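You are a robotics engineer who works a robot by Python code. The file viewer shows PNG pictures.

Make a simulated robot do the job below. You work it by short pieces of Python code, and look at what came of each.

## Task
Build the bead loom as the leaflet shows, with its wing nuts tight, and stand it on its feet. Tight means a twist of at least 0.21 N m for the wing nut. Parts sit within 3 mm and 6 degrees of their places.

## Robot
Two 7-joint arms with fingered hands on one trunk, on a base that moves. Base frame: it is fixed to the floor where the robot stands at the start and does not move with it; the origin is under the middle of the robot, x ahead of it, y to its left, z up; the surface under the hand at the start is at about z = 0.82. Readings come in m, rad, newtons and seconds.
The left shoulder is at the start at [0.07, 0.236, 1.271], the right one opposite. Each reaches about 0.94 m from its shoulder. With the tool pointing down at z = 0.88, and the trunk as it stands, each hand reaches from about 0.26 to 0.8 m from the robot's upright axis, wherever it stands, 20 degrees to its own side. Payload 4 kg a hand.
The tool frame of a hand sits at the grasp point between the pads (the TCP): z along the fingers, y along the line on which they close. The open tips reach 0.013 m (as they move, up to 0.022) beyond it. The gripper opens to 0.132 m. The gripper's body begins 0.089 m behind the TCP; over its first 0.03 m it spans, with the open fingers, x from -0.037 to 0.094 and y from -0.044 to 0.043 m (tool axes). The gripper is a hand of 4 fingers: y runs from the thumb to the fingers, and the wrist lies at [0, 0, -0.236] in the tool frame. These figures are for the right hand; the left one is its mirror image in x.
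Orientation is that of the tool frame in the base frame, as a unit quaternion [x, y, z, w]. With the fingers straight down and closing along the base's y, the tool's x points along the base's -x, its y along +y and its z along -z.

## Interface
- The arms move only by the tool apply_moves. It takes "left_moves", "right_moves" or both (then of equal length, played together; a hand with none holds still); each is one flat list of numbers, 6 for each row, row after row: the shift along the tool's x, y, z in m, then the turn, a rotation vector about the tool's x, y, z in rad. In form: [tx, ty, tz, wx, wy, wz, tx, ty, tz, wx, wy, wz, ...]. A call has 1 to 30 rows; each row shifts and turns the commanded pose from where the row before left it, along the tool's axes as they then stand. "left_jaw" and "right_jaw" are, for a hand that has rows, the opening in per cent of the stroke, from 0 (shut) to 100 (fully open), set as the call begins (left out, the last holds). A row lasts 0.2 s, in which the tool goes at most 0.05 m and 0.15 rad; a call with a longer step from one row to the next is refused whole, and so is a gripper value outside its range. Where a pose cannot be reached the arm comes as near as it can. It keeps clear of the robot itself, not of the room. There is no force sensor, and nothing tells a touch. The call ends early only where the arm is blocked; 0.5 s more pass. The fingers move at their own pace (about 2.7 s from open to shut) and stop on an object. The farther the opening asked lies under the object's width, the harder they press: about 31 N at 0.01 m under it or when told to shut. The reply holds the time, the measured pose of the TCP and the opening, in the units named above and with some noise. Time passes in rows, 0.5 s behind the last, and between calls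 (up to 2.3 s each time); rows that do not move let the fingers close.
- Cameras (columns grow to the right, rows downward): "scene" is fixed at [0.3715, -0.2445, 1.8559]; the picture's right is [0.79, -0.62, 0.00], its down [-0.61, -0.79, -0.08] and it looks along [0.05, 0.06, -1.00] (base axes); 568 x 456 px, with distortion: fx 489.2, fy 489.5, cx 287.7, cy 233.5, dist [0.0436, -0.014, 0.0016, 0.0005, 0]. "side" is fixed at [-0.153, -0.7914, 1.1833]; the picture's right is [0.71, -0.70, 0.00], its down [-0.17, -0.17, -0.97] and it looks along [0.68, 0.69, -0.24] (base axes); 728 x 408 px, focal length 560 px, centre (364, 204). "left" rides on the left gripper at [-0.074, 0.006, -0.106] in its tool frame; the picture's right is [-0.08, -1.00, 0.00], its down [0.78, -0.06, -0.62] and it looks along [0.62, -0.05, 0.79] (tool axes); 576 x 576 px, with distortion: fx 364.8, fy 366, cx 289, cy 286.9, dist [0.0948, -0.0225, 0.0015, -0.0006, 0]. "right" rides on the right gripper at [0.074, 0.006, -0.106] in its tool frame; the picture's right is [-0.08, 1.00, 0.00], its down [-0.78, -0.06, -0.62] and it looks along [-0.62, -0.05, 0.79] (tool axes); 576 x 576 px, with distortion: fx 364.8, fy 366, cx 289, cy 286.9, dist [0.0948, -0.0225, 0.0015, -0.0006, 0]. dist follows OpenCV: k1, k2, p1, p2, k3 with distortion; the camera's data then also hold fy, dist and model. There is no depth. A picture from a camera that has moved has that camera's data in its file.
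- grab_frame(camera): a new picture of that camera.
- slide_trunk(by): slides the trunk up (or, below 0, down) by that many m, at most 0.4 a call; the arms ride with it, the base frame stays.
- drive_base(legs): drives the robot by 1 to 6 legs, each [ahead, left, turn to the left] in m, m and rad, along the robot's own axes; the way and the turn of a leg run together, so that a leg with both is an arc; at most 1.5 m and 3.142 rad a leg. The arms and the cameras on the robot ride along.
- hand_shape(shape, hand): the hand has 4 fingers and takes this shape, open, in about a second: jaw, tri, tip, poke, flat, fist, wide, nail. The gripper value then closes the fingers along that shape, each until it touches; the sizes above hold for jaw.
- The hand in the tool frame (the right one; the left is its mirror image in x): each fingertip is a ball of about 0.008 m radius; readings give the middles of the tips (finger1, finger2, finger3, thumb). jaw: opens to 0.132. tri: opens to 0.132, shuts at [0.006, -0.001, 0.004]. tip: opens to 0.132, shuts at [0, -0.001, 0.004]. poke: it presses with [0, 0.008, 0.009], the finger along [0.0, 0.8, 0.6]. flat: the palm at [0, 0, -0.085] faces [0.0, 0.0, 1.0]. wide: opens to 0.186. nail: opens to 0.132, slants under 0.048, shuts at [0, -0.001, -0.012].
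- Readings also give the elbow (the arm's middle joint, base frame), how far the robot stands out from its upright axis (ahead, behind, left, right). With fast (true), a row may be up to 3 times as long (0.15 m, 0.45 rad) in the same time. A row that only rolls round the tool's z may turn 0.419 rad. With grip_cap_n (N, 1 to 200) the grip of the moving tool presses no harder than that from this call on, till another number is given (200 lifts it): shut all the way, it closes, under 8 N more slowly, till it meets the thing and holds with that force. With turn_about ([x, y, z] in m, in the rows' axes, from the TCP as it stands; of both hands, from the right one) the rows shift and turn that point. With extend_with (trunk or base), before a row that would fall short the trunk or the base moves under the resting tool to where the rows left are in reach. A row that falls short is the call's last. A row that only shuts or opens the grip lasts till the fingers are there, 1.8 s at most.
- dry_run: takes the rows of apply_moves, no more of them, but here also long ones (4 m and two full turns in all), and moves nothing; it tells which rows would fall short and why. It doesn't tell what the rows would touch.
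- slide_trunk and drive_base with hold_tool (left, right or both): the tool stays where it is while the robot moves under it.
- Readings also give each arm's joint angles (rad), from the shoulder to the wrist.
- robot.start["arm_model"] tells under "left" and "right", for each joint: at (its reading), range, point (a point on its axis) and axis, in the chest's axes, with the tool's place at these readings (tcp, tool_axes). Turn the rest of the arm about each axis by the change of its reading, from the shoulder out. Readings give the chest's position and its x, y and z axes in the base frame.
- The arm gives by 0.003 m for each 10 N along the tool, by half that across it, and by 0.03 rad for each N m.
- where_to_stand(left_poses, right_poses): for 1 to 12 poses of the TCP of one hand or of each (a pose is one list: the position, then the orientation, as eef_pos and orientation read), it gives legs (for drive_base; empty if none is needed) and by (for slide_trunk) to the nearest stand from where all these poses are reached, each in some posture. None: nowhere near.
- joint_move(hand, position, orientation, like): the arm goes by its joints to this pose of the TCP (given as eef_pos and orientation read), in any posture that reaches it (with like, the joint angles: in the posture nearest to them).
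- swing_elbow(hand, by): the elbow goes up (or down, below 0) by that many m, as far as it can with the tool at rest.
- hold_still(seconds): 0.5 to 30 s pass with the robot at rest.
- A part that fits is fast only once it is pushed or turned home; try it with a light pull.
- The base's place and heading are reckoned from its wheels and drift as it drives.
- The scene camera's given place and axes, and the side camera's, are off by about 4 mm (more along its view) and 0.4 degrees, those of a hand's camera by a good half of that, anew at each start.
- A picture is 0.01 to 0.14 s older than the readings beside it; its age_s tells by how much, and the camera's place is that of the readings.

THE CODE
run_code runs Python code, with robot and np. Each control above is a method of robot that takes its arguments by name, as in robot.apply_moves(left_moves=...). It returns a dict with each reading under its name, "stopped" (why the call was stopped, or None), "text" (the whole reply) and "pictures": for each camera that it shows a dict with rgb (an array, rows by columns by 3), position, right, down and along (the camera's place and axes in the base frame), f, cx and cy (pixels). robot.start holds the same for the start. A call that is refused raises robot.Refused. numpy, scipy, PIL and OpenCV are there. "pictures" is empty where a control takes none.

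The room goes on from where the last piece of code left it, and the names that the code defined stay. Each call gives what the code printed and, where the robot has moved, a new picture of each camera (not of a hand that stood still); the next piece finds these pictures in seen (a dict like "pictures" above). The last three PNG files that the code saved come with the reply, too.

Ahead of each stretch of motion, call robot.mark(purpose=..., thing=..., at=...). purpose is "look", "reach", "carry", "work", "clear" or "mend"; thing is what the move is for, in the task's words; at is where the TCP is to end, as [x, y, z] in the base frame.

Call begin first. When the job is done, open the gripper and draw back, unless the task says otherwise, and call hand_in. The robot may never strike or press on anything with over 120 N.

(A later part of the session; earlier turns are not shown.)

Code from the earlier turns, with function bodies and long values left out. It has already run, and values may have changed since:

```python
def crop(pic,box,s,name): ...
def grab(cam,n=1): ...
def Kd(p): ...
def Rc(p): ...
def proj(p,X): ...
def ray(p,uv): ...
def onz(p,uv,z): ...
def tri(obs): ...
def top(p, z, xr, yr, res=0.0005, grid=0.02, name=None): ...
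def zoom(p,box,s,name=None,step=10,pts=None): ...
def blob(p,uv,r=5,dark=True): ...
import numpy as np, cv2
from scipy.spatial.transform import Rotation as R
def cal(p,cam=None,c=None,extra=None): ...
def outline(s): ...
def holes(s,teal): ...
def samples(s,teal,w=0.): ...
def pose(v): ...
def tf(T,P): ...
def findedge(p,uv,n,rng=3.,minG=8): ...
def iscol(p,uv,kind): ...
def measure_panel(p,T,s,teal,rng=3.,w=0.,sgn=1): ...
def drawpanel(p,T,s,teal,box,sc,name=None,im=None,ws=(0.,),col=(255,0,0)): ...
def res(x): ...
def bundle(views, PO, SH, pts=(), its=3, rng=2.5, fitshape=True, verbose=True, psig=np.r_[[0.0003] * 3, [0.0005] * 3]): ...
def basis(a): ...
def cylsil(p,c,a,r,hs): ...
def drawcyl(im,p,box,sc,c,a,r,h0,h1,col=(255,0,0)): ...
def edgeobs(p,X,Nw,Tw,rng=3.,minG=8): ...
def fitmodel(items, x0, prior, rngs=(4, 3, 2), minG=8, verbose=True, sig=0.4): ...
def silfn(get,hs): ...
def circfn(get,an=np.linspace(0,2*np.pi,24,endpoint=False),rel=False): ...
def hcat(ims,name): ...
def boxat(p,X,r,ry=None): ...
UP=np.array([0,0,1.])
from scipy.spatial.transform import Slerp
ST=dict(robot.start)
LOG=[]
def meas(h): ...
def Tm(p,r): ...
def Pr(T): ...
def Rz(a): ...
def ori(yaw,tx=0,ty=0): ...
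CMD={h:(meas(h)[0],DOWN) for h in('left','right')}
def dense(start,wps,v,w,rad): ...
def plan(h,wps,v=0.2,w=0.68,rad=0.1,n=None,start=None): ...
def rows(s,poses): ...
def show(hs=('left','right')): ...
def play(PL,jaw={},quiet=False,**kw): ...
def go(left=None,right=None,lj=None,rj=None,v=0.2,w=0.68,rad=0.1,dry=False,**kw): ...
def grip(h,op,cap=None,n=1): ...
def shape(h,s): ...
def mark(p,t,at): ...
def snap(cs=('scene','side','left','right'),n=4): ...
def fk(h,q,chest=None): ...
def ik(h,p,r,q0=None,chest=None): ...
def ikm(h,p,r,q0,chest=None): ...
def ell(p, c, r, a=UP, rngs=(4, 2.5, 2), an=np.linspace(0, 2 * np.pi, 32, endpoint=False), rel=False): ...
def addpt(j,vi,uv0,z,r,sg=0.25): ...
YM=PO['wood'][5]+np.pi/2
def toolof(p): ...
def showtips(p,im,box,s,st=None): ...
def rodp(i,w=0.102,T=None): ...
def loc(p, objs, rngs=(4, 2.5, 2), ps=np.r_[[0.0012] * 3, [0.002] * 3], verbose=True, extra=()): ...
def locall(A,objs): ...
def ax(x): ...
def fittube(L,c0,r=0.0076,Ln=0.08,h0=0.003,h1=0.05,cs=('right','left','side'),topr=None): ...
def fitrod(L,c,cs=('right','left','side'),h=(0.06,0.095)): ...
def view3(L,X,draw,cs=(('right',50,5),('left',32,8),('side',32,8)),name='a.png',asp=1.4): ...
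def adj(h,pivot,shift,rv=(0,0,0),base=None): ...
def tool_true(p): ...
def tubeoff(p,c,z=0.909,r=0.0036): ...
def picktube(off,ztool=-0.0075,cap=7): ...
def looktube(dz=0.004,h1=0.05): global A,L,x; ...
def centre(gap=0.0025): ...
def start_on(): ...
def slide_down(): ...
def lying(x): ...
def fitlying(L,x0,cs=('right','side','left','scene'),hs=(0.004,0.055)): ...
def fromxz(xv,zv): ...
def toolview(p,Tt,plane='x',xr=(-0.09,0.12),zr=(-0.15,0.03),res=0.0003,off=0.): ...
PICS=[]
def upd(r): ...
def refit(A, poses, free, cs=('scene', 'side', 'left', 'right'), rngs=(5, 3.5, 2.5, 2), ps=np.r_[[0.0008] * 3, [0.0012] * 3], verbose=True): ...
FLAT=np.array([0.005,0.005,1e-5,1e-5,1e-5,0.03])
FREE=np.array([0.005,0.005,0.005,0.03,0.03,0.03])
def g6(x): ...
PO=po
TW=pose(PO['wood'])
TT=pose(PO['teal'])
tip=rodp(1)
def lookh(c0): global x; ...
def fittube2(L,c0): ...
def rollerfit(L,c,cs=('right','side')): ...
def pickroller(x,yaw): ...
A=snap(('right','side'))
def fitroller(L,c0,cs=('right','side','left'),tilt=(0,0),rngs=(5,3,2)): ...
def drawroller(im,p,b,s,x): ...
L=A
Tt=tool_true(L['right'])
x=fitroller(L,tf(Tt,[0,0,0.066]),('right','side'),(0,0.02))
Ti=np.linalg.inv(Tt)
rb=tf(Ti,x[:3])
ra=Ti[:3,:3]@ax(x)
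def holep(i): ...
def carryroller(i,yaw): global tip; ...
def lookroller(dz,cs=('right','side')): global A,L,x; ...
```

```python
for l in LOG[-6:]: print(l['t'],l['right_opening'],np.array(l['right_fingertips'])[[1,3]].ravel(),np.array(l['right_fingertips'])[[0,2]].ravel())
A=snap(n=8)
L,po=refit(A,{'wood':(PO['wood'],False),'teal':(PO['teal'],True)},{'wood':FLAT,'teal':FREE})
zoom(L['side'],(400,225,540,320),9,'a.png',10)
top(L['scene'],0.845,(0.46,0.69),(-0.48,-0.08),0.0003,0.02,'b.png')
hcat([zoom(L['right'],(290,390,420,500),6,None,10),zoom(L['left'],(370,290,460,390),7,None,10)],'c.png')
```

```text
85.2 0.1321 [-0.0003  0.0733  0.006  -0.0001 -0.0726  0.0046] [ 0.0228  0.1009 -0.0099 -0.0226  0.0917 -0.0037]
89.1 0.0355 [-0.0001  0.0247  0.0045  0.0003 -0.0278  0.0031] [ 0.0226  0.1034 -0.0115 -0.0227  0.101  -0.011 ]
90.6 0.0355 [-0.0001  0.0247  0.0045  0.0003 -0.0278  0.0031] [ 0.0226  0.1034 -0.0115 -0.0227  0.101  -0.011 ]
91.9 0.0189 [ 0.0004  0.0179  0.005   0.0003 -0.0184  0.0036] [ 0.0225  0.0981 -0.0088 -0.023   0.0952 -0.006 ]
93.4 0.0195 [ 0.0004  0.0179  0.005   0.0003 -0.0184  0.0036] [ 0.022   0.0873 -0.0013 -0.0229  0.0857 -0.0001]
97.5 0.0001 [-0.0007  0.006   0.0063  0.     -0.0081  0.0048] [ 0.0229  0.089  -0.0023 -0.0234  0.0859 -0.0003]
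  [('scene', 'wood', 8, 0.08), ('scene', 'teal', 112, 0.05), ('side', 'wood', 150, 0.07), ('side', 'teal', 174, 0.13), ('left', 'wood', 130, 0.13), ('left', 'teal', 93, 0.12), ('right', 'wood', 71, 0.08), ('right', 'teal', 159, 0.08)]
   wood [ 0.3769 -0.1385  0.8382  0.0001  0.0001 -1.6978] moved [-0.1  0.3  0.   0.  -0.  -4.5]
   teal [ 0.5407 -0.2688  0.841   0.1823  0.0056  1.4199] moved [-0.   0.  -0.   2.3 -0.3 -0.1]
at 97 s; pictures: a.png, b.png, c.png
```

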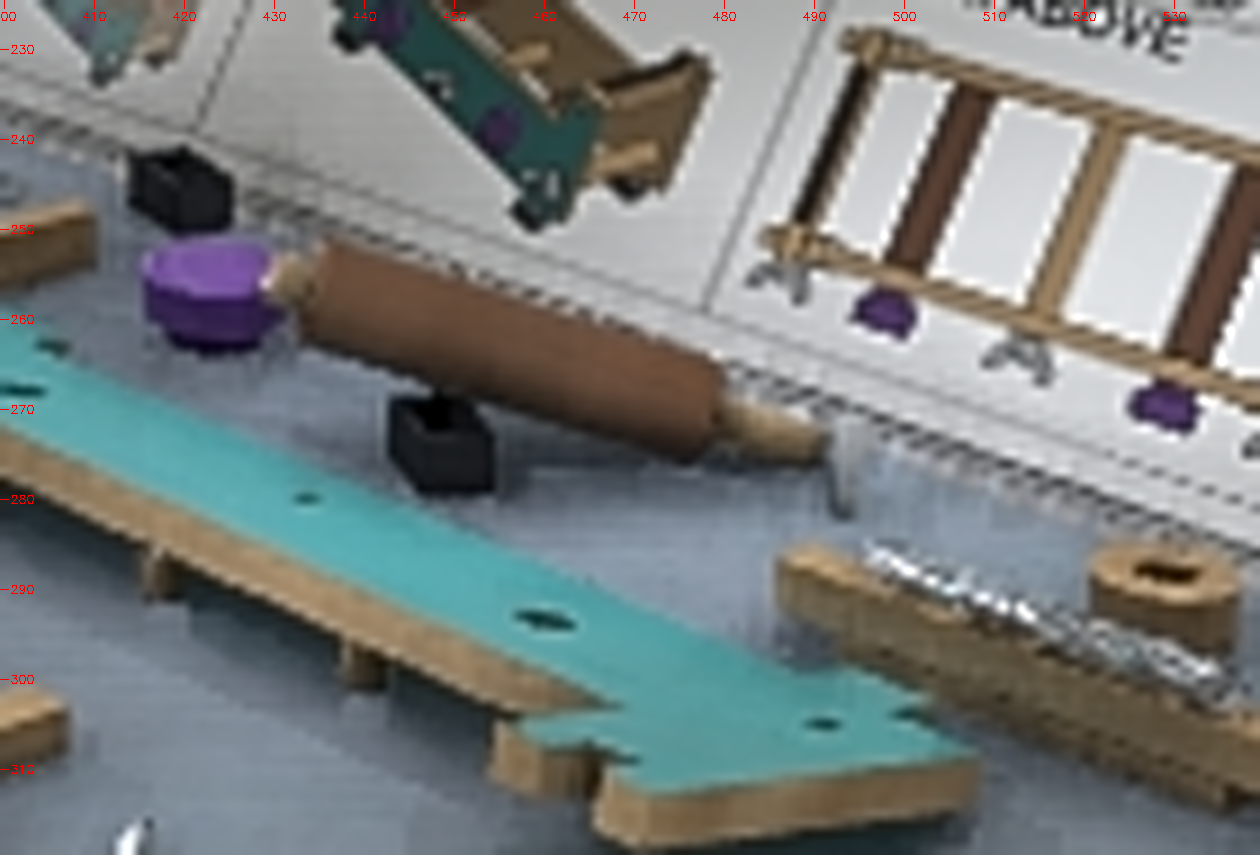

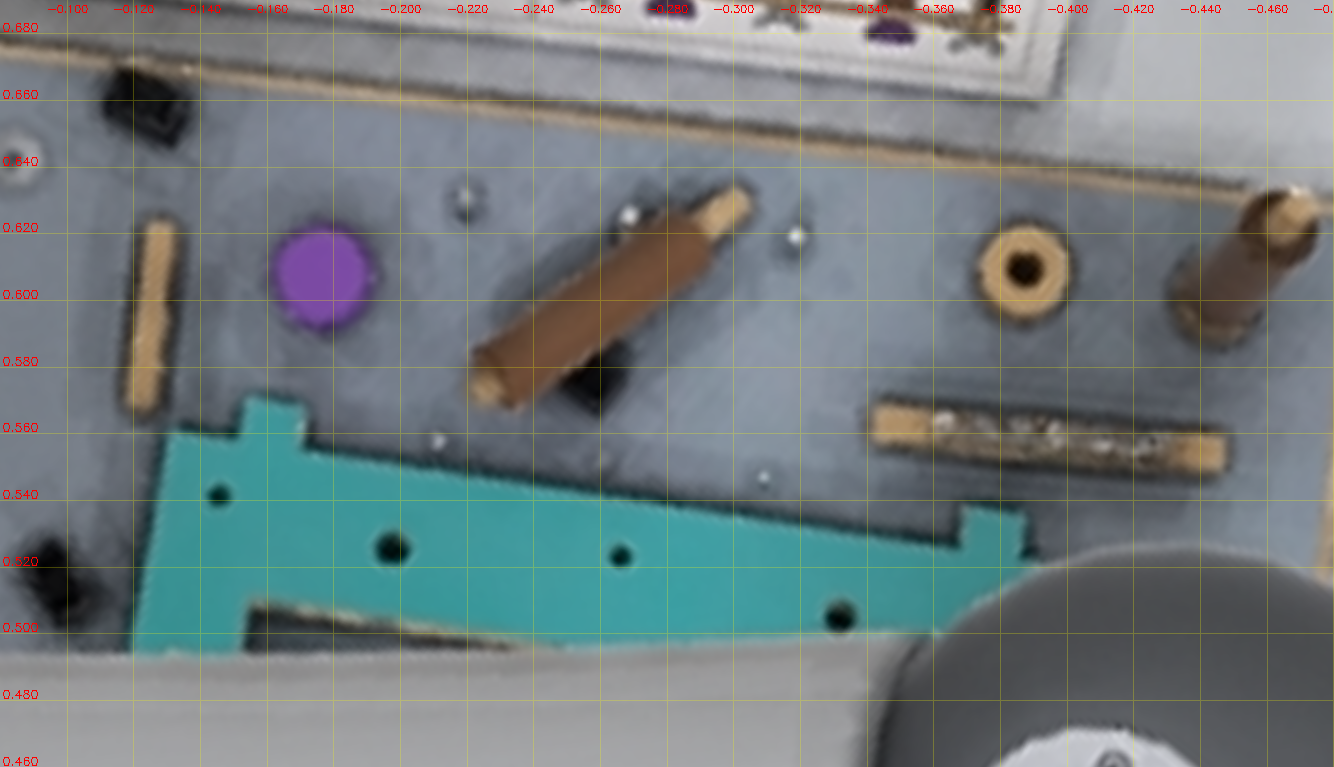

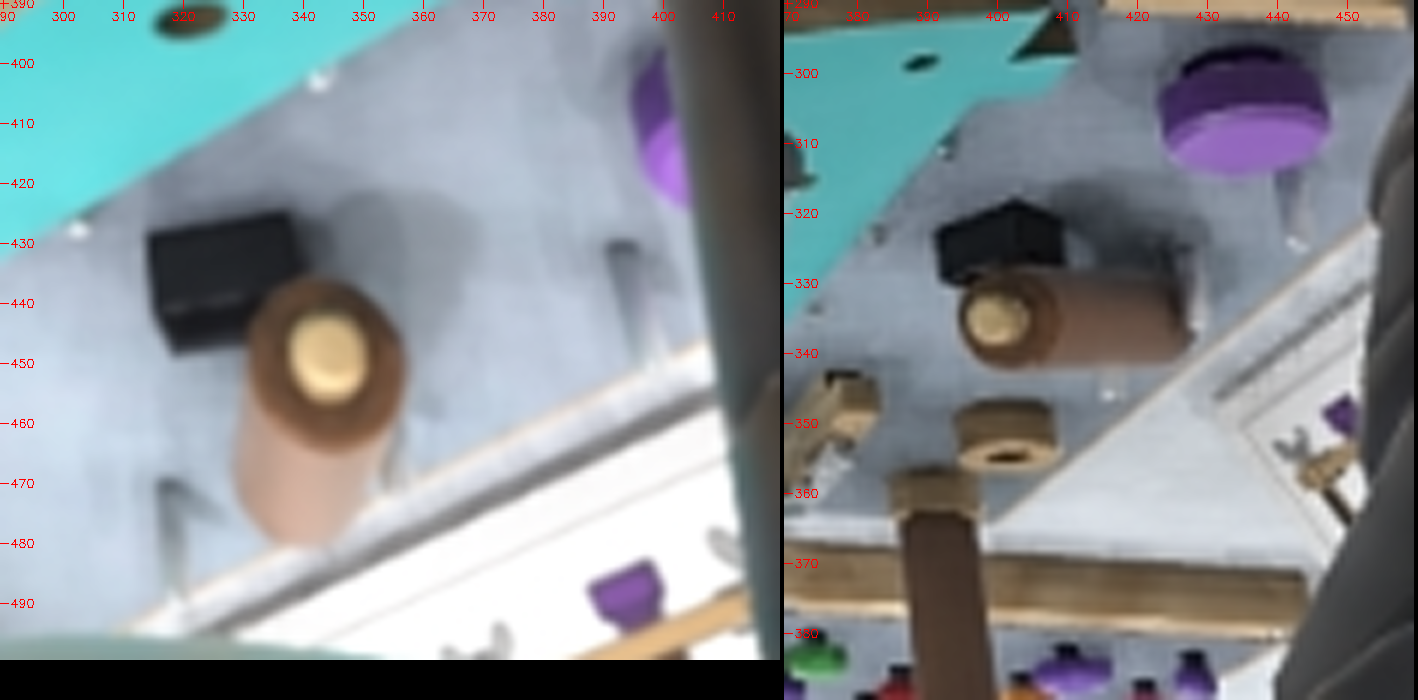

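```python
PO=po; TW=pose(PO['wood']); TT=pose(PO['teal'])
pa,_=tri([(L['right'],(344.5,449)),(L['left'],(400,335.3))]); pb,_=tri([(L['scene'],proj(L['scene'],[0.63,-0.303,0.845])),(L['side'],(491,274.5))]); print(pa,pb,np.linalg.norm(pa-pb))
def dirv(az,el): return np.array([np.cos(az)*np.cos(el),np.sin(az)*np.cos(el),np.sin(el)])
a0=(pb-pa)/np.linalg.norm(pb-pa)
gr=lambda x:(x[:3],dirv(x[3],x[4]),0.0107)
it=[(L[c],silfn(gr,np.linspace(0.004,0.074,14))) for c in('side','scene','left','right')]+[(L[c],circfn(lambda x:(x[:3]-0.008*dirv(x[3],x[4]),dirv(x[3],x[4]),0.0045))) for c in('left','right')]+[(L['right'],circfn(gr))]
xr=fitmodel(it,np.r_[pa+0.008*a0,np.arctan2(a0[1],a0[0]),np.arcsin(a0[2])],[0.003]*3+[0.05]*2,rngs=(3,2.5,2)); print(xr)
rc,rdir,_=gr(xr)
def dr(im,p,b,s): drawcyl(im,p,b,s,rc,rdir,0.0107,0,0.078); drawcyl(im,p,b,s,rc,rdir,0.005,-0.008,0.101)
view3(L,rc+0.04*rdir,dr,cs=(('right',35,5),('left',30,6),('side',40,6),('scene',30,6)),asp=1)
def allik(h,p,r,n=14,chest=None):
    m=robot.start['arm_model'][h]; lo,hi=np.array(m['range']).T; rs=np.random.RandomState(0); out=[]
    for i in range(n):
        q,e,mg=ikm(h,np.array(p),r,lo+(hi-lo)*rs.uniform(0.15,0.85,7),chest)
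        if e<0.5 and not any(np.abs(q-o[0]).max()<0.3 for o in out): out.append((q,mg))
    for q,mg in out: print('   ',h,np.round(q,2),'mg %.2f'%mg,'elbow',fk(h,q,chest)[1][3].round(2))
    return out
for h,sx,i,az in(('right',1,-1,0.03),('left',-1,1,-0.27),('left',-1,-1,-0.12)):
    print(h,'pick'); allik(h,rc+0.045*rdir,fromxz(sx*rdir,-UP+rdir*rdir[2]),8)
    print(h,'place',i); allik(h,holep(i)+[0,0,0.066],fromxz([0,0,sx],dirv(az,0)),10)
```

```text
[ 0.5698 -0.2252  0.8634] [ 0.6331 -0.3039  0.8335] 0.10536359552372923
  fit: [('side', 28, 0.46), ('scene', 28, 0.35), ('left', 27, 0.2), ('right', 28, 0.43), ('left', 24, 0.12), ('right', 24, 0.68), ('right', 24, 0.2)]
[ 0.5725 -0.2289  0.8618 -0.885  -0.305 ]
right pick
    right [ 1.59  0.5  -2.13  1.01 -1.14  0.6  -1.7 ] mg 0.32 elbow [ 0.39 -0.38  1.26]
    right [ 1.65 -0.08  2.38  0.95  1.26  0.51  0.04] mg 0.18 elbow [ 0.42 -0.23  1.27]
right place -1
    right [-0.41  0.33 -0.97  2.05  0.96  0.15  1.5 ] mg 0.47 elbow [-0.05 -0.32  0.95]
    right [-0.65  0.12 -0.65  2.08  0.56  0.24  1.38] mg 0.44 elbow [-0.12 -0.26  0.98]
left pick
left place 1
    left [-0.2  -0.18 -1.27  1.5   0.98  0.18  1.4 ] mg 0.22 elbow [0.01 0.15 0.94]
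left pick
left place -1
    left [-0.33  0.02 -1.1   1.79  0.93  0.2   1.36] mg 0.42 elbow [-0.03  0.22  0.93]
at 97 s; pictures: a.png
```

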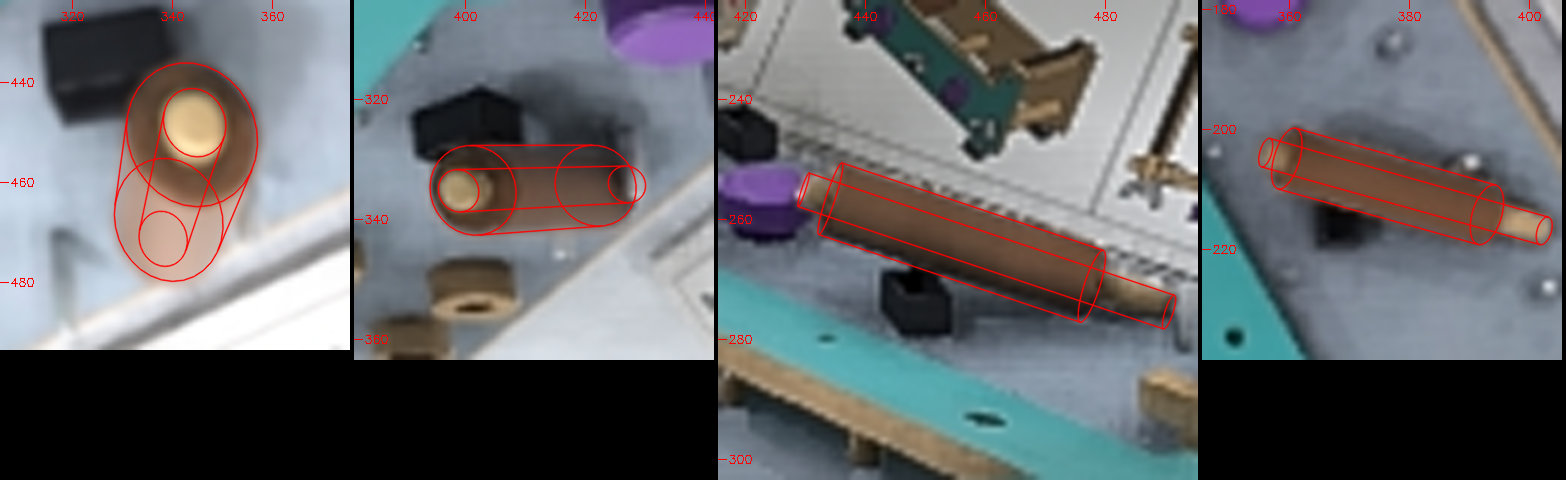

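```python
qk=fromxz(rdir,-UP+rdir*rdir[2]); sg=0.048
gk=rc+sg*rdir-qk.apply([0,-0.0005,0.002])
p0,q0=CMD['right']
Wa=[(p0+[0,0,0.06],q0,0.12),(np.array([0.46,-0.13,1.01]),ori(0.1)),(np.array([0.52,-0.2,1.0]),ori(1.2))]
Wb=[(gk-qk.apply([0,0,0.09]),qk),(gk-qk.apply([0,0,0.03]),qk,0.08)]
oh=fromxz([0,0,1],dirv(0.02,0)); tip=holep(-1); th=tip+[0,0,sg+0.013]-oh.apply([0,0,0.003]); sl=Slerp([0,1],R.concatenate([qk,oh]))
Wc=[(gk+[0,0,0.05],qk,0.06),(np.array([0.56,-0.21,0.99]),sl(0.3)),(np.array([0.47,-0.12,1.03]),sl(0.75)),(th+[0.005,0,0.11],oh),(th,oh,0.1)]
def dryw(h,W,n=30,start=None):
    x=plan(h,W,rad=0.1,n=n); r=robot.dry_run(**{h+'_moves':[float(z) for z in rows(CMD[h],x).ravel()]}); print(r['text']); return x
xx=dryw('right',Wa+Wb+[(gk,qk)]+Wc)
q=np.array(ST['right_joint angles'])
for p_,r_ in xx:
    q,e,mg=ikm('right',p_,r_,q); P=fk('right',q)[1]; print(p_.round(3),q.round(2),round(e,1),P[3].round(2),P[5].round(2))
```

```text
right hand would fall short: row 25, 26, 27, 28, 29, 30 (row 25: joint 4, 5 at its end (1 is at the shoulder); short by 0.027 m and 0.192 rad; another posture of the arm reaches the last pose; with extend_with the robot looks for a place from which the rows are in reach)
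right fingertips at the last pose, as now bent (base frame): [[0.407, -0.164, 0.922], [0.414, -0.079, 0.899], [0.409, -0.159, 0.876], [0.411, -0.066, 0.899]]
[ 0.41  -0.075  0.945] [ 1.93  0.39 -2.02  2.13 -1.12  0.11  2.57] 0.0 [ 0.39 -0.34  1.37] [ 0.41 -0.08  1.18]
[ 0.414 -0.08   0.977] [ 2.02  0.41 -2.03  2.15 -1.11  0.2   2.47] 0.0 [ 0.37 -0.34  1.4 ] [ 0.41 -0.08  1.21]
[ 0.427 -0.094  0.987] [ 2.06  0.44 -2.05  2.13 -1.11  0.24  2.17] 0.0 [ 0.37 -0.35  1.41] [ 0.43 -0.1   1.22]
[ 0.44  -0.108  0.996] [ 2.09  0.47 -2.07  2.1  -1.12  0.27  1.86] 0.0 [ 0.36 -0.36  1.42] [ 0.44 -0.11  1.23]
[ 0.453 -0.123  1.005] [ 2.12  0.49 -2.09  2.07 -1.13  0.3   1.55] 0.0 [ 0.35 -0.37  1.42] [ 0.45 -0.12  1.24]
[ 0.467 -0.138  1.009] [ 2.12  0.52 -2.11  2.03 -1.14  0.32  1.22] 0.0 [ 0.35 -0.38  1.42] [ 0.47 -0.14  1.25]
[ 0.481 -0.154  1.007] [ 2.11  0.54 -2.13  1.99 -1.15  0.32  0.9 ] 0.0 [ 0.35 -0.39  1.42] [ 0.48 -0.15  1.24]
[ 0.495 -0.17   1.004] [ 2.11  0.57 -2.14  1.95 -1.16  0.32  0.58] 0.0 [ 0.34 -0.4   1.41] [ 0.49 -0.17  1.24]
[ 0.509 -0.187  1.002] [ 2.09  0.59 -2.16  1.9  -1.17  0.32  0.25] 0.0 [ 0.34 -0.4   1.41] [ 0.51 -0.19  1.24]
[ 0.524 -0.204  0.997] [ 2.07  0.62 -2.16  1.83 -1.18  0.32 -0.08] 0.0 [ 0.34 -0.41  1.4 ] [ 0.53 -0.21  1.23]
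[ 0.547 -0.223  0.982] [ 1.99  0.67 -2.14  1.71 -1.17  0.35 -0.47] 0.0 [ 0.34 -0.43  1.37] [ 0.55 -0.24  1.22]
[ 0.57  -0.244  0.967] [ 1.92  0.67 -2.13  1.54 -1.17  0.43 -0.87] 0.0 [ 0.35 -0.43  1.35] [ 0.59 -0.28  1.2 ]
[ 0.593 -0.263  0.952] [ 1.86  0.62 -2.16  1.32 -1.18  0.56 -1.26] 0.0 [ 0.36 -0.41  1.34] [ 0.62 -0.31  1.18]
[ 0.614 -0.282  0.937] [ 1.8   0.51 -2.25  1.05 -1.19  0.74 -1.66] 0.0 [ 0.38 -0.38  1.32] [ 0.66 -0.34  1.16]
[ 0.614 -0.28   0.91 ] [ 1.73  0.49 -2.24  1.   -1.18  0.74 -1.72] 0.0 [ 0.39 -0.37  1.3 ] [ 0.66 -0.33  1.14]
[ 0.608 -0.273  0.88 ] [ 1.66  0.5  -2.18  1.   -1.16  0.67 -1.71] 0.0 [ 0.39 -0.37  1.28] [ 0.65 -0.33  1.11]
[ 0.602 -0.265  0.86 ] [ 1.62  0.5  -2.14  1.02 -1.15  0.62 -1.7 ] 0.0 [ 0.39 -0.38  1.27] [ 0.65 -0.32  1.09]
[ 0.601 -0.265  0.882] [ 1.67  0.52 -2.17  1.06 -1.16  0.64 -1.68] 0.0 [ 0.39 -0.38  1.28] [ 0.65 -0.32  1.11]
[ 0.597 -0.259  0.908] [ 1.75  0.58 -2.13  1.22 -1.16  0.55 -1.61] 0.0 [ 0.37 -0.4   1.31] [ 0.63 -0.31  1.14]
[ 0.58  -0.237  0.945] [ 1.85  0.71 -2.05  1.62 -1.14  0.22 -1.45] 0.0 [ 0.35 -0.44  1.33] [ 0.57 -0.26  1.18]
[ 0.563 -0.214  0.982] [ 1.96  0.74 -2.05  1.93 -1.15 -0.04 -1.3 ] 0.0 [ 0.33 -0.45  1.36] [ 0.5  -0.22  1.21]
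[ 0.539 -0.189  0.999] [ 2.04  0.68 -2.1   2.19 -1.17 -0.33 -1.11] 0.0 [ 0.33 -0.43  1.38] [ 0.43 -0.18  1.21]
[ 0.514 -0.164  1.01 ] [ 2.14  0.41 -2.25  2.38 -1.2  -0.59 -0.77] 0.0 [ 0.36 -0.35  1.43] [ 0.36 -0.14  1.19]
[ 0.489 -0.139  1.021] [ 2.26 -0.18 -2.44  2.5  -1.31 -0.72 -0.11] 0.0 [ 0.35 -0.15  1.46] [ 0.3  -0.12  1.16]
[ 0.463 -0.115  1.027] [ 2.26 -0.4  -2.42  2.51 -1.47 -0.69  0.1 ] 41.6 [ 0.33 -0.08  1.45] [ 0.28 -0.1   1.15]
[ 0.434 -0.091  1.017] [ 2.3  -0.4  -2.39  2.51 -1.47 -0.73 -0.04] 114.6 [ 0.32 -0.08  1.46] [ 0.28 -0.09  1.16]
[ 0.414 -0.075  0.999] [ 2.27 -0.4  -2.42  2.48 -1.47 -0.82 -0.15] 167.9 [ 0.32 -0.08  1.45] [ 0.29 -0.09  1.15]
[ 0.411 -0.074  0.963] [ 2.1  -0.4  -2.54  2.37 -1.47 -0.95 -0.19] 179.7 [ 0.35 -0.08  1.4 ] [ 0.3  -0.09  1.11]
[ 0.409 -0.074  0.925] [ 1.97 -0.4  -2.57  2.26 -1.47 -0.97 -0.24] 187.5 [ 0.37 -0.08  1.37] [ 0.31 -0.08  1.07]
[ 0.408 -0.074  0.899] [ 1.89 -0.4  -2.57  2.19 -1.47 -0.96 -0.29] 192.6 [ 0.38 -0.08  1.34] [ 0.3  -0.07  1.05]
at 97 s; pictures: scene, side
```

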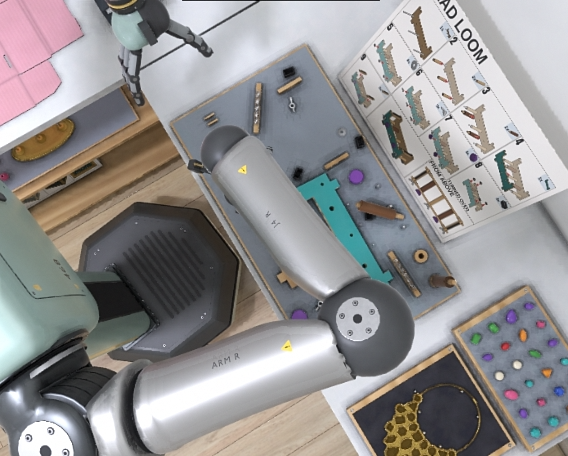

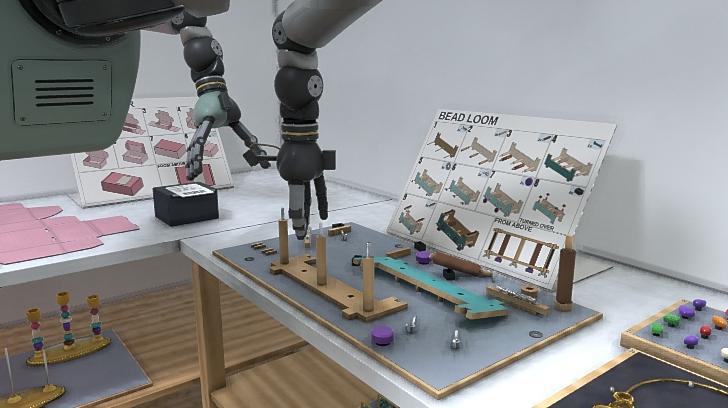

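```python
def track(h,xx,q=None,every=3):
    q=np.array(ST[h+'_joint angles'] if q is None else q)
    for i,(p_,r_) in enumerate(xx):
        q,e=ik(h,p_,r_,q); P=fk(h,q)[1]
        if i%every==0 or i==len(xx)-1: print('  ',p_.round(3),q.round(2),round(e,1),P[3].round(2),P[5].round(2))
for az,pm in((1.0,[0.52,-0.25,1.02]),(0.6,[0.55,-0.25,1.02])):
    om=fromxz([0,0,1],dirv(az,0)); sl=Slerp([0,1],R.concatenate([qk,om]))
    Wc=[(gk+[0,0,0.05],qk,0.06),(np.array([0.58,-0.26,0.98]),sl(0.3)),(np.array(pm),om),(th+[0.005,0,0.115],oh),(th,oh,0.1)]
    print(az); xx=dryw('right',Wa+Wb+[(gk,qk)]+Wc)
    track('right',plan('right',Wc,start=(gk,qk)),[1.6,0.5,-2.14,1.02,-1.15,0.62,-1.7])
```

```text
1.0
right hand would fall short: row 22, 23, 24, 25, 26, 27, 28, 29, 30 (row 22: joint 3, 7 at its end (1 is at the shoulder); short by 0.005 m and 0.122 rad; another posture of the arm reaches the last pose; with extend_with the robot looks for a place from which the rows are in reach)
right fingertips at the last pose, as now bent (base frame): [[0.407, -0.164, 0.922], [0.413, -0.079, 0.899], [0.409, -0.159, 0.876], [0.411, -0.066, 0.899]]
   [ 0.601 -0.265  0.855] [ 1.61  0.5  -2.14  1.01 -1.15  0.62 -1.7 ] 0.0 [ 0.39 -0.38  1.26] [ 0.65 -0.32  1.08]
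   [ 0.601 -0.265  0.889] [ 1.67  0.52 -2.13  1.06 -1.2   0.63 -1.7 ] 0.0 [ 0.38 -0.38  1.29] [ 0.65 -0.32  1.11]
   [ 0.593 -0.263  0.931] [ 1.79  0.76 -2.05  1.48 -1.09  0.36 -1.68] 0.0 [ 0.34 -0.45  1.32] [ 0.59 -0.32  1.16]
   [ 0.581 -0.26   0.974] [ 1.88  1.03 -2.02  1.85 -0.93  0.09 -1.84] 0.0 [ 0.27 -0.51  1.32] [ 0.51 -0.33  1.19]
   [ 0.568 -0.258  0.988] [ 1.86  1.27 -2.05  2.08 -0.67 -0.11 -2.2 ] 0.0 [ 0.2  -0.56  1.29] [ 0.45 -0.35  1.17]
   [ 0.554 -0.256  0.998] [ 1.75  1.47 -2.12  2.16 -0.27 -0.09 -2.71] 0.0 [ 0.13 -0.57  1.27] [ 0.4  -0.38  1.13]
   [ 0.539 -0.253  1.007] [ 1.98  1.44 -2.57  2.07  0.15  0.16 -3.  ] 30.8 [ 0.14 -0.57  1.27] [ 0.4  -0.41  1.09]
   [ 0.525 -0.251  1.016] [ 1.56  1.19 -2.57  1.64  0.99  0.6  -3.  ] 61.5 [ 0.22 -0.55  1.24] [ 0.43 -0.47  1.  ]
   [ 0.493 -0.206  1.019] [ 1.36  1.06 -2.57  1.58  1.31  0.45 -3.  ] 121.1 [ 0.25 -0.53  1.21] [ 0.41 -0.44  0.96]
   [ 0.45  -0.134  1.016] [ 1.98  0.72 -2.57  2.51  0.44 -1.25 -3.  ] 152.9 [ 0.33 -0.45  1.35] [ 0.31 -0.16  1.15]
   [ 0.413 -0.075  1.003] [ 1.75  0.18 -2.57  2.45 -0.12 -2.01 -2.07] 72.8 [ 0.41 -0.28  1.3 ] [ 0.23 -0.1   1.05]
   [ 0.41  -0.074  0.946] [ 1.57  0.14 -2.57  2.29 -0.23 -2.01 -1.97] 78.6 [ 0.42 -0.26  1.24] [ 0.23 -0.09  0.99]
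   [ 0.408 -0.074  0.899] [ 1.43  0.11 -2.57  2.14 -0.31 -2.01 -1.88] 78.9 [ 0.41 -0.25  1.2 ] [ 0.23 -0.09  0.94]
0.6
right hand would fall short: row 23, 24, 25, 26, 27, 28, 29, 30 (row 23: joint 3, 7 at its end (1 is at the shoulder); short by 0.007 m and 0.192 rad; another posture of the arm reaches the last pose; with extend_with the robot looks for a place from which the rows are in reach)
right fingertips at the last pose, as now bent (base frame): [[0.407, -0.164, 0.922], [0.414, -0.079, 0.899], [0.409, -0.159, 0.876], [0.411, -0.066, 0.899]]
   [ 0.601 -0.265  0.855] [ 1.61  0.5  -2.14  1.01 -1.15  0.62 -1.7 ] 0.0 [ 0.39 -0.38  1.26] [ 0.65 -0.32  1.08]
   [ 0.601 -0.265  0.889] [ 1.67  0.52 -2.13  1.06 -1.2   0.62 -1.7 ] 0.0 [ 0.38 -0.38  1.29] [ 0.65 -0.32  1.11]
   [ 0.593 -0.263  0.933] [ 1.81  0.75 -2.06  1.5  -1.11  0.32 -1.63] 0.0 [ 0.34 -0.45  1.32] [ 0.59 -0.31  1.16]
   [ 0.58  -0.26   0.978] [ 1.92  0.98 -2.04  1.92 -0.99 -0.05 -1.7 ] 0.0 [ 0.28 -0.51  1.33] [ 0.5 -0.3  1.2]
   [ 0.572 -0.257  0.99 ] [ 1.89  1.2  -2.07  2.17 -0.72 -0.39 -2.04] 0.0 [ 0.22 -0.55  1.3 ] [ 0.43 -0.31  1.17]
   [ 0.565 -0.255  1.   ] [ 1.74  1.41 -2.17  2.28 -0.15 -0.51 -2.72] 0.0 [ 0.15 -0.57  1.27] [ 0.38 -0.33  1.13]
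   [ 0.557 -0.252  1.011] [ 1.98  1.37 -2.57  2.21  0.23 -0.32 -3.  ] 53.0 [ 0.16 -0.57  1.28] [ 0.39 -0.35  1.11]
   [ 0.542 -0.24   1.019] [ 1.43  1.08 -2.57  1.61  1.2   0.25 -3.  ] 116.0 [ 0.24 -0.53  1.22] [ 0.42 -0.44  0.97]
   [ 0.472 -0.15   1.017] [ 1.77  0.41 -2.57  2.46 -1.   -2.01 -1.36] 33.6 [ 0.39 -0.36  1.31] [ 0.26 -0.2   1.05]
   [ 0.414 -0.076  1.003] [ 1.75  0.18 -2.57  2.45 -0.12 -2.01 -2.07] 72.7 [ 0.41 -0.28  1.3 ] [ 0.23 -0.1   1.05]
   [ 0.41  -0.074  0.946] [ 1.57  0.14 -2.57  2.29 -0.23 -2.01 -1.97] 78.6 [ 0.42 -0.26  1.24] [ 0.23 -0.09  0.99]
   [ 0.408 -0.074  0.899] [ 1.43  0.11 -2.57  2.14 -0.31 -2.01 -1.88] 78.9 [ 0.41 -0.25  1.2 ] [ 0.23 -0.09  0.94]
at 97 s; pictures: scene, side
```

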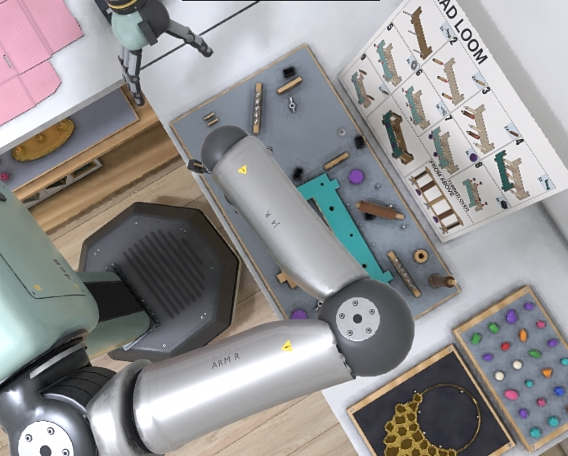

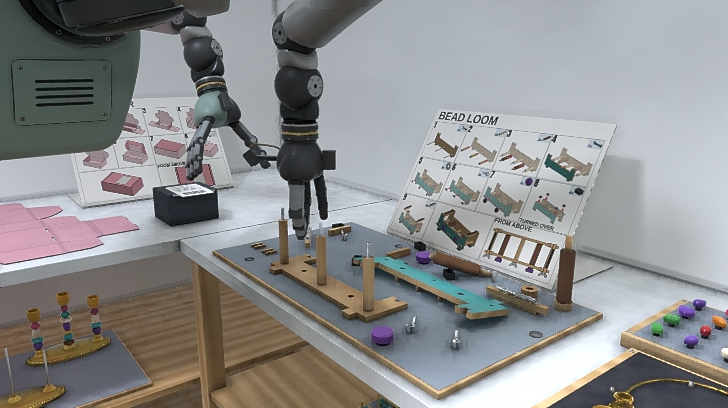

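```python
qk=fromxz(-rdir,-UP+rdir*rdir[2]); sg=0.032
gk=rc+sg*rdir-qk.apply([0,-0.0005,0.002])
print('pins in tool',qk.inv().apply(np.array([[0.6242,-0.2688,0.85],[0.6296,-0.219,0.85],[0.578,-0.256,0.841],[0.608,-0.177,0.846]])-gk))
Wa=[(p0+[0,0,0.06],q0,0.12),(np.array([0.56,-0.22,0.99]),qk)]
Wb=[(gk-qk.apply([0,0,0.09]),qk),(gk-qk.apply([0,0,0.03]),qk,0.08)]
oh=fromxz([0,0,-1],dirv(-0.15,0)); tip=holep(1); th=tip+[0,0,sg+0.013]-oh.apply([0,0,0.003])
for az,pm in((0.3,[0.56,-0.25,1.01]),(0.8,[0.54,-0.25,1.01]),(-0.1,[0.6,-0.25,1.01])):
    om=fromxz([0,0,-1],dirv(az,0)); sl=Slerp([0,1],R.concatenate([qk,om]))
    Wc=[(gk+[0,0,0.05],qk,0.06),(np.array([0.58,-0.25,0.97]),sl(0.3)),(np.array(pm),om),(th+[0.005,0,0.115],oh),(th,oh,0.1)]
    print(az); xx=dryw('right',Wa+Wb+[(gk,qk)]+Wc)
    if az==0.3: track('right',plan('right',Wc,start=(gk,qk)),[1.6,0.5,-2.14,1.02,-1.15,0.62,1.44])
```

```text
pins in tool [[-0.0322  0.0142 -0.0058]
 [ 0.0013  0.05    0.0047]
 [ 0.0024 -0.0134  0.0145]
 [ 0.0441  0.0598  0.0224]]
0.3
every row is in reach
right fingertips at the last pose, as now bent (base frame): [[0.402, -0.119, 0.86], [0.397, -0.204, 0.883], [0.403, -0.124, 0.906], [0.393, -0.217, 0.883]]
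   [ 0.593 -0.253  0.86 ] [ 1.62  0.53 -2.11  1.09 -1.15  0.57  1.49] 0.0 [ 0.38 -0.38  1.27] [ 0.64 -0.31  1.09]
   [ 0.593 -0.253  0.895] [ 1.69  0.55 -2.1   1.14 -1.2   0.58  1.5 ] 0.0 [ 0.38 -0.39  1.29] [ 0.64 -0.31  1.12]
   [ 0.587 -0.251  0.936] [ 1.82  0.75 -2.04  1.58 -1.12  0.24  1.59] 0.0 [ 0.34 -0.45  1.32] [ 0.57 -0.29  1.17]
   [ 0.579 -0.25   0.971] [ 1.91  0.92 -2.04  1.97 -1.03 -0.18  1.57] 0.0 [ 0.3  -0.49  1.33] [ 0.49 -0.27  1.19]
   [ 0.574 -0.25   0.983] [ 1.87  1.07 -2.11  2.22 -0.8  -0.65  1.3 ] 0.0 [ 0.26 -0.52  1.31] [ 0.41 -0.27  1.16]
   [ 0.568 -0.25   0.994] [ 1.66  1.27 -2.28  2.33  0.21 -0.88  0.23] 0.0 [ 0.2  -0.56  1.26] [ 0.36 -0.28  1.1 ]
   [ 0.563 -0.25   1.005] [ 1.35  1.21 -2.36  2.23  1.04 -0.52 -0.53] 0.0 [ 0.21 -0.55  1.22] [ 0.34 -0.3   1.04]
   [ 0.497 -0.234  1.005] [ 0.73  1.1  -1.97  2.31  1.47 -0.35 -1.1 ] 0.0 [ 0.18 -0.53  1.12] [ 0.26 -0.26  1.01]
   [ 0.399 -0.21   0.99 ] [-0.22  0.72 -1.24  2.41  1.47 -0.01 -1.67] 0.0 [ 0.02 -0.44  0.99] [ 0.16 -0.18  0.99]
   [ 0.393 -0.209  0.932] [-0.24  0.68 -1.23  2.21  1.46  0.03 -1.49] 0.0 [ 0.01 -0.43  0.99] [ 0.16 -0.17  0.93]
   [ 0.391 -0.209  0.883] [-0.24  0.64 -1.22  2.03  1.45  0.05 -1.35] 0.0 [ 0.01 -0.42  0.98] [ 0.16 -0.17  0.88]
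0.8
every row is in reach
right fingertips at the last pose, as now bent (base frame): [[0.402, -0.119, 0.86], [0.397, -0.205, 0.883], [0.403, -0.125, 0.906], [0.393, -0.217, 0.883]]
-0.1
right hand would fall short: row 24, 25, 26, 27, 28, 29, 30 (row 24: joint 3, 6 at its end (1 is at the shoulder); short by 0.034 m and 0.017 rad; another posture of the arm reaches the last pose; with extend_with the robot looks for a place from which the rows are in reach)
right fingertips at the last pose, as now bent (base frame): [[0.402, -0.119, 0.86], [0.397, -0.205, 0.883], [0.403, -0.125, 0.906], [0.393, -0.217, 0.883]]
at 97 s; pictures: scene, side
```

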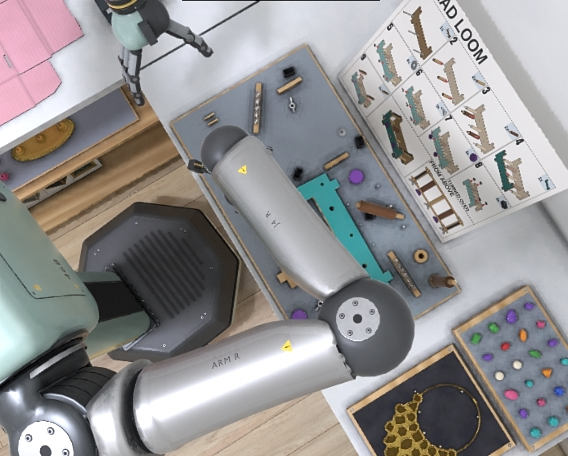

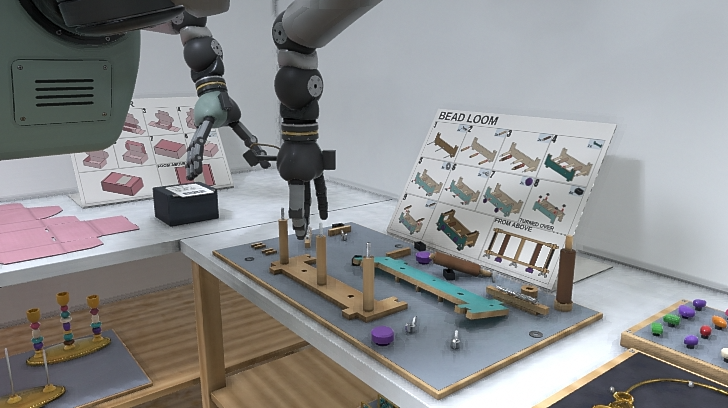

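```python
sg=0.031; gk=rc+sg*rdir-qk.apply([0,-0.0005,0.003])
mark('mend','fallen roller',gk)
LW=(np.array([0.50,0.10,0.965]),ori(np.pi/2+YM-0.25,0,0.42))
go(right=[(p0+[0,0,0.06],q0,0.12),(np.array([0.56,-0.22,0.99]),qk)],left=[(CMD['left'][0],CMD['left'][1]),(LW[0],LW[1],0.07)])
shape('right','jaw')
go(right=[(gk-qk.apply([0,0,0.09]),qk,0.06),(gk-qk.apply([0,0,0.03]),qk,0.05)],rj=0.032)
print(np.array(ST['right_fingertips']))
A=snap(); L=locall(A,[(TW,False),(TT,True)])
it=[(L[c],silfn(gr,np.linspace(0.004,0.074,14))) for c in('side','left')]+[(L['right'],silfn(gr,np.linspace(0.002,0.04,14))),(L['right'],circfn(gr))]+[(L[c],circfn(lambda x:(x[:3]-0.008*dirv(x[3],x[4]),dirv(x[3],x[4]),0.0045))) for c in('left',)]
xr=fitmodel(it,xr,[0.002]*3+[0.03]*2,rngs=(4,2.5,2)); rc,rdir,_=gr(xr); print(xr)
Tt=tool_true(L['right']); print(tf(np.linalg.inv(Tt),[rc,rc+0.031*rdir,rc+0.078*rdir]))
view3(L,rc+0.03*rdir,dr,cs=(('right',110,3),('left',40,6),('side',40,6)),asp=1)
```

```text
t 100.0 rows 9
left pos [0.497 0.103 0.965] err mm [-3.  3.  0.] rot err mrad [ 0.9 -1.8 -0.2] open 0.1318 j [ 1.74  0.7  -1.87  1.8  -1.06  0.39 -0.78]
right pos [ 0.559  -0.22    0.9905] err mm [-1.   0.   0.5] rot err mrad [ 5.   1.4 -0. ] open 0.0001 j [ 1.92  0.63 -2.1   1.46 -1.23  0.61  1.71]
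None 0.1313 [[ 0.0229  0.0745  0.0053]
 [ 0.0001  0.0708  0.0065]
 [-0.0229  0.0736  0.0054]
 [-0.0004 -0.0696  0.0059]]
t 104.3 rows 15
right pos [ 0.5977 -0.2575  0.8827] err mm [-0.2  1.6 -1.3] rot err mrad [3.2 2.3 0.3] open 0.0316 j [ 1.71  0.52 -2.21  1.15 -1.09  0.64  1.55]
[[ 0.0238  0.0232  0.0049]
 [ 0.0001  0.023   0.0051]
 [-0.0227  0.0229  0.0045]
 [-0.0006 -0.0261  0.0035]]
 loc left 303 med 0.10 [-1.  -0.4 -0.6 -0.7  0.2  0.2]
 loc right 81 med 0.06 [-0.7  1.  -0.2  0.2  0.8 -2.1]
  fit: [('side', 28, 0.33), ('left', 26, 0.36), ('right', 28, 0.5), ('right', 23, 0.24), ('left', 24, 0.24)]
[ 0.5725 -0.2291  0.862  -0.8759 -0.2988]
[[ 0.0297 -0.0004  0.0318]
 [-0.0013 -0.0002  0.0315]
 [-0.0483  0.0001  0.031 ]]
at 104 s; pictures: scene, right, left, side, a.png
```

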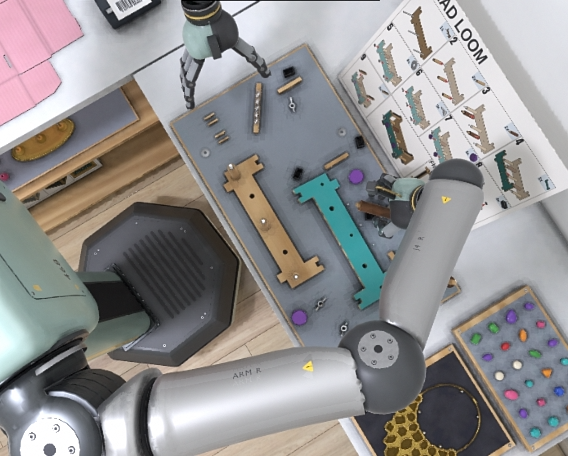

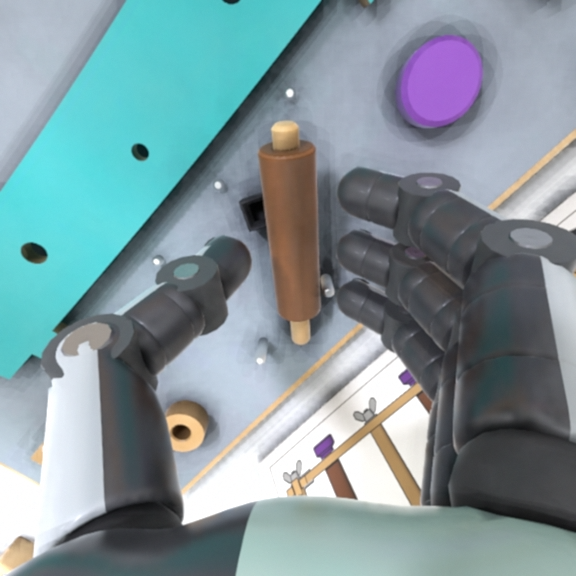

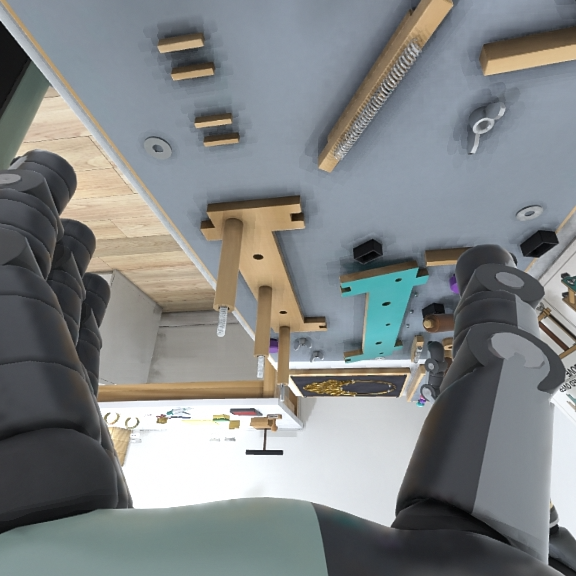

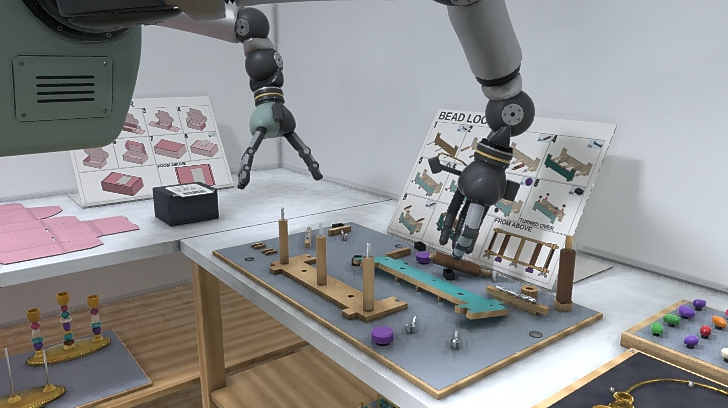

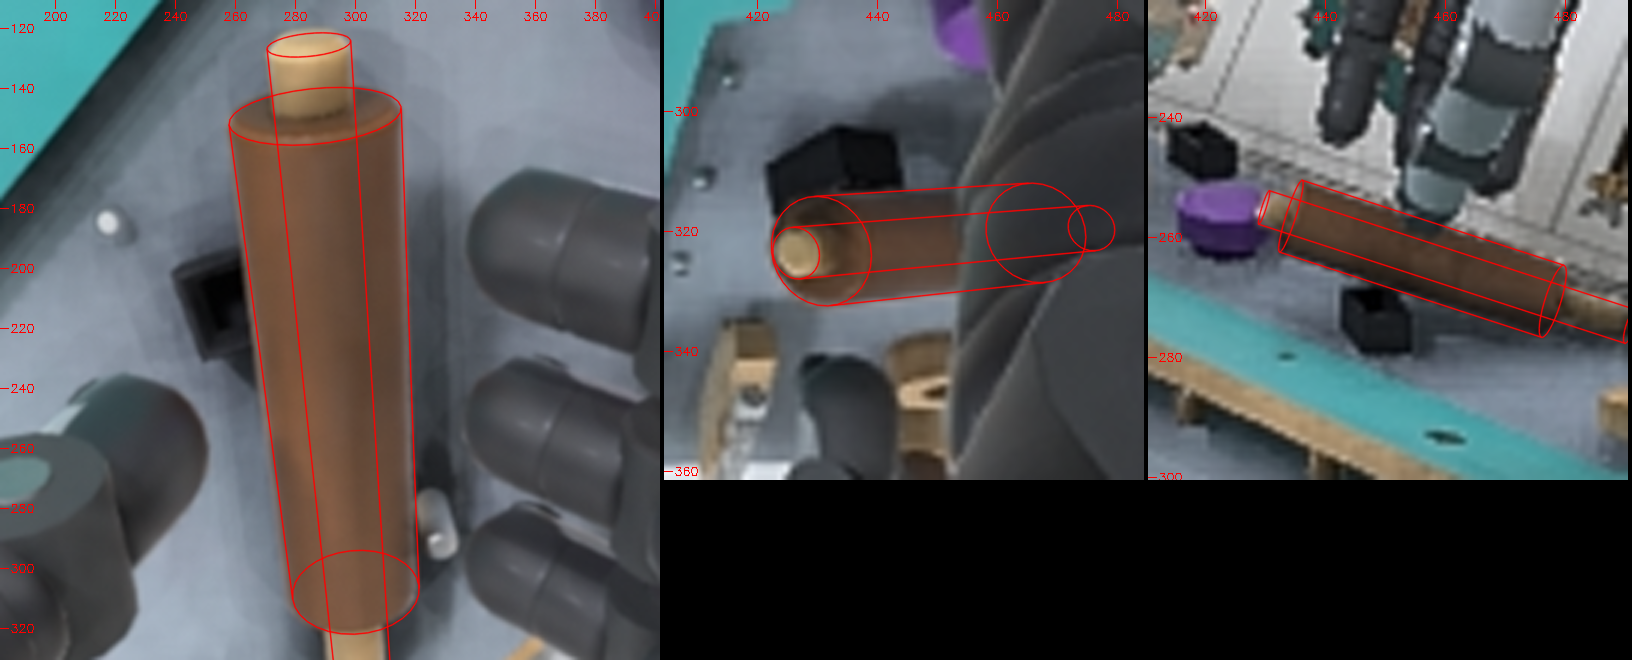

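```python
p0,q0=CMD['right']; gk=p0+q0.apply([-0.001,0,0.029])
go(right=[(gk,q0)],v=0.04)
grip('right',0,cap=7)
go(right=[(gk+[0,0,0.03],q0)],v=0.04); print(np.array(ST['right_fingertips']))
A=snap(); L=locall(A,[(TW,False),(TT,True)]); Tt=tool_true(L['right'])
def g6(x):
    a=Tt[:3,:3]@np.array([-1,x[3],x[4]]); return tf(Tt,x[:3]),a/np.linalg.norm(a),0.0107
it=[(L['right'],silfn(g6,np.r_[np.linspace(0.001,0.004,3),np.linspace(0.064,0.077,5)])),(L['right'],circfn(g6)),(L['side'],silfn(g6,np.r_[np.linspace(0.002,0.012,5),np.linspace(0.06,0.076,6)])),(L['right'],silfn(lambda x:g6(x)[:2]+(0.0048,),np.linspace(-0.007,-0.002,4)))]
xt=fitmodel(it,[0.031,0,0.003,0,0],[0.004,0.003,0.003,0.05,0.05],rngs=(6,4,2)); print(xt)
rc,rdir,_=g6(xt); view3(L,rc+0.035*rdir,dr,cs=(('right',125,3),('left',40,6),('side',40,6)),asp=1)
```

```text
t 105.8 rows 5
right pos [ 0.593  -0.2539  0.8549] err mm [ 0.  -0.8 -1.1] rot err mrad [3.2 2.3 0.3] open 0.0317 j [ 1.66  0.52 -2.2   1.14 -1.06  0.61  1.56]
t 107.3 rows 1
right pos [ 0.5927 -0.2544  0.8551] err mm [-0.3 -1.3 -0.9] rot err mrad [1.7 3.  2.3] open 0.0184 j [ 1.66  0.52 -2.2   1.14 -1.06  0.61  1.56]
[[ 0.0223  0.0171  0.0051]
 [ 0.0004  0.0162  0.0055]
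 [-0.0228  0.0157  0.0043]
 [ 0.     -0.0183  0.0025]]
t 108.7 rows 5
right pos [ 0.5913 -0.2543  0.8864] err mm [-1.7 -1.2  0.4] rot err mrad [3.5 2.1 2. ] open 0.0176 j [ 1.71  0.55 -2.18  1.19 -1.11  0.61  1.56]
[[ 0.0223  0.0171  0.0051]
 [ 0.0004  0.0162  0.0055]
 [-0.0228  0.0157  0.0043]
 [ 0.     -0.0183  0.0025]]
 loc left 300 med 0.11 [-0.9 -0.4 -0.6 -0.5 -0.  -0.1]
 loc right 110 med 0.12 [ 1.5  0.3  0.2 -2.3  0.6 -0.7]
  fit: [('right', 16, 0.52), ('right', 21, 0.24), ('side', 22, 0.21), ('right', 8, 0.22)]
[ 0.0318  0.001   0.0032 -0.019  -0.0022]
at 109 s; pictures: scene, right, side, a.png
```

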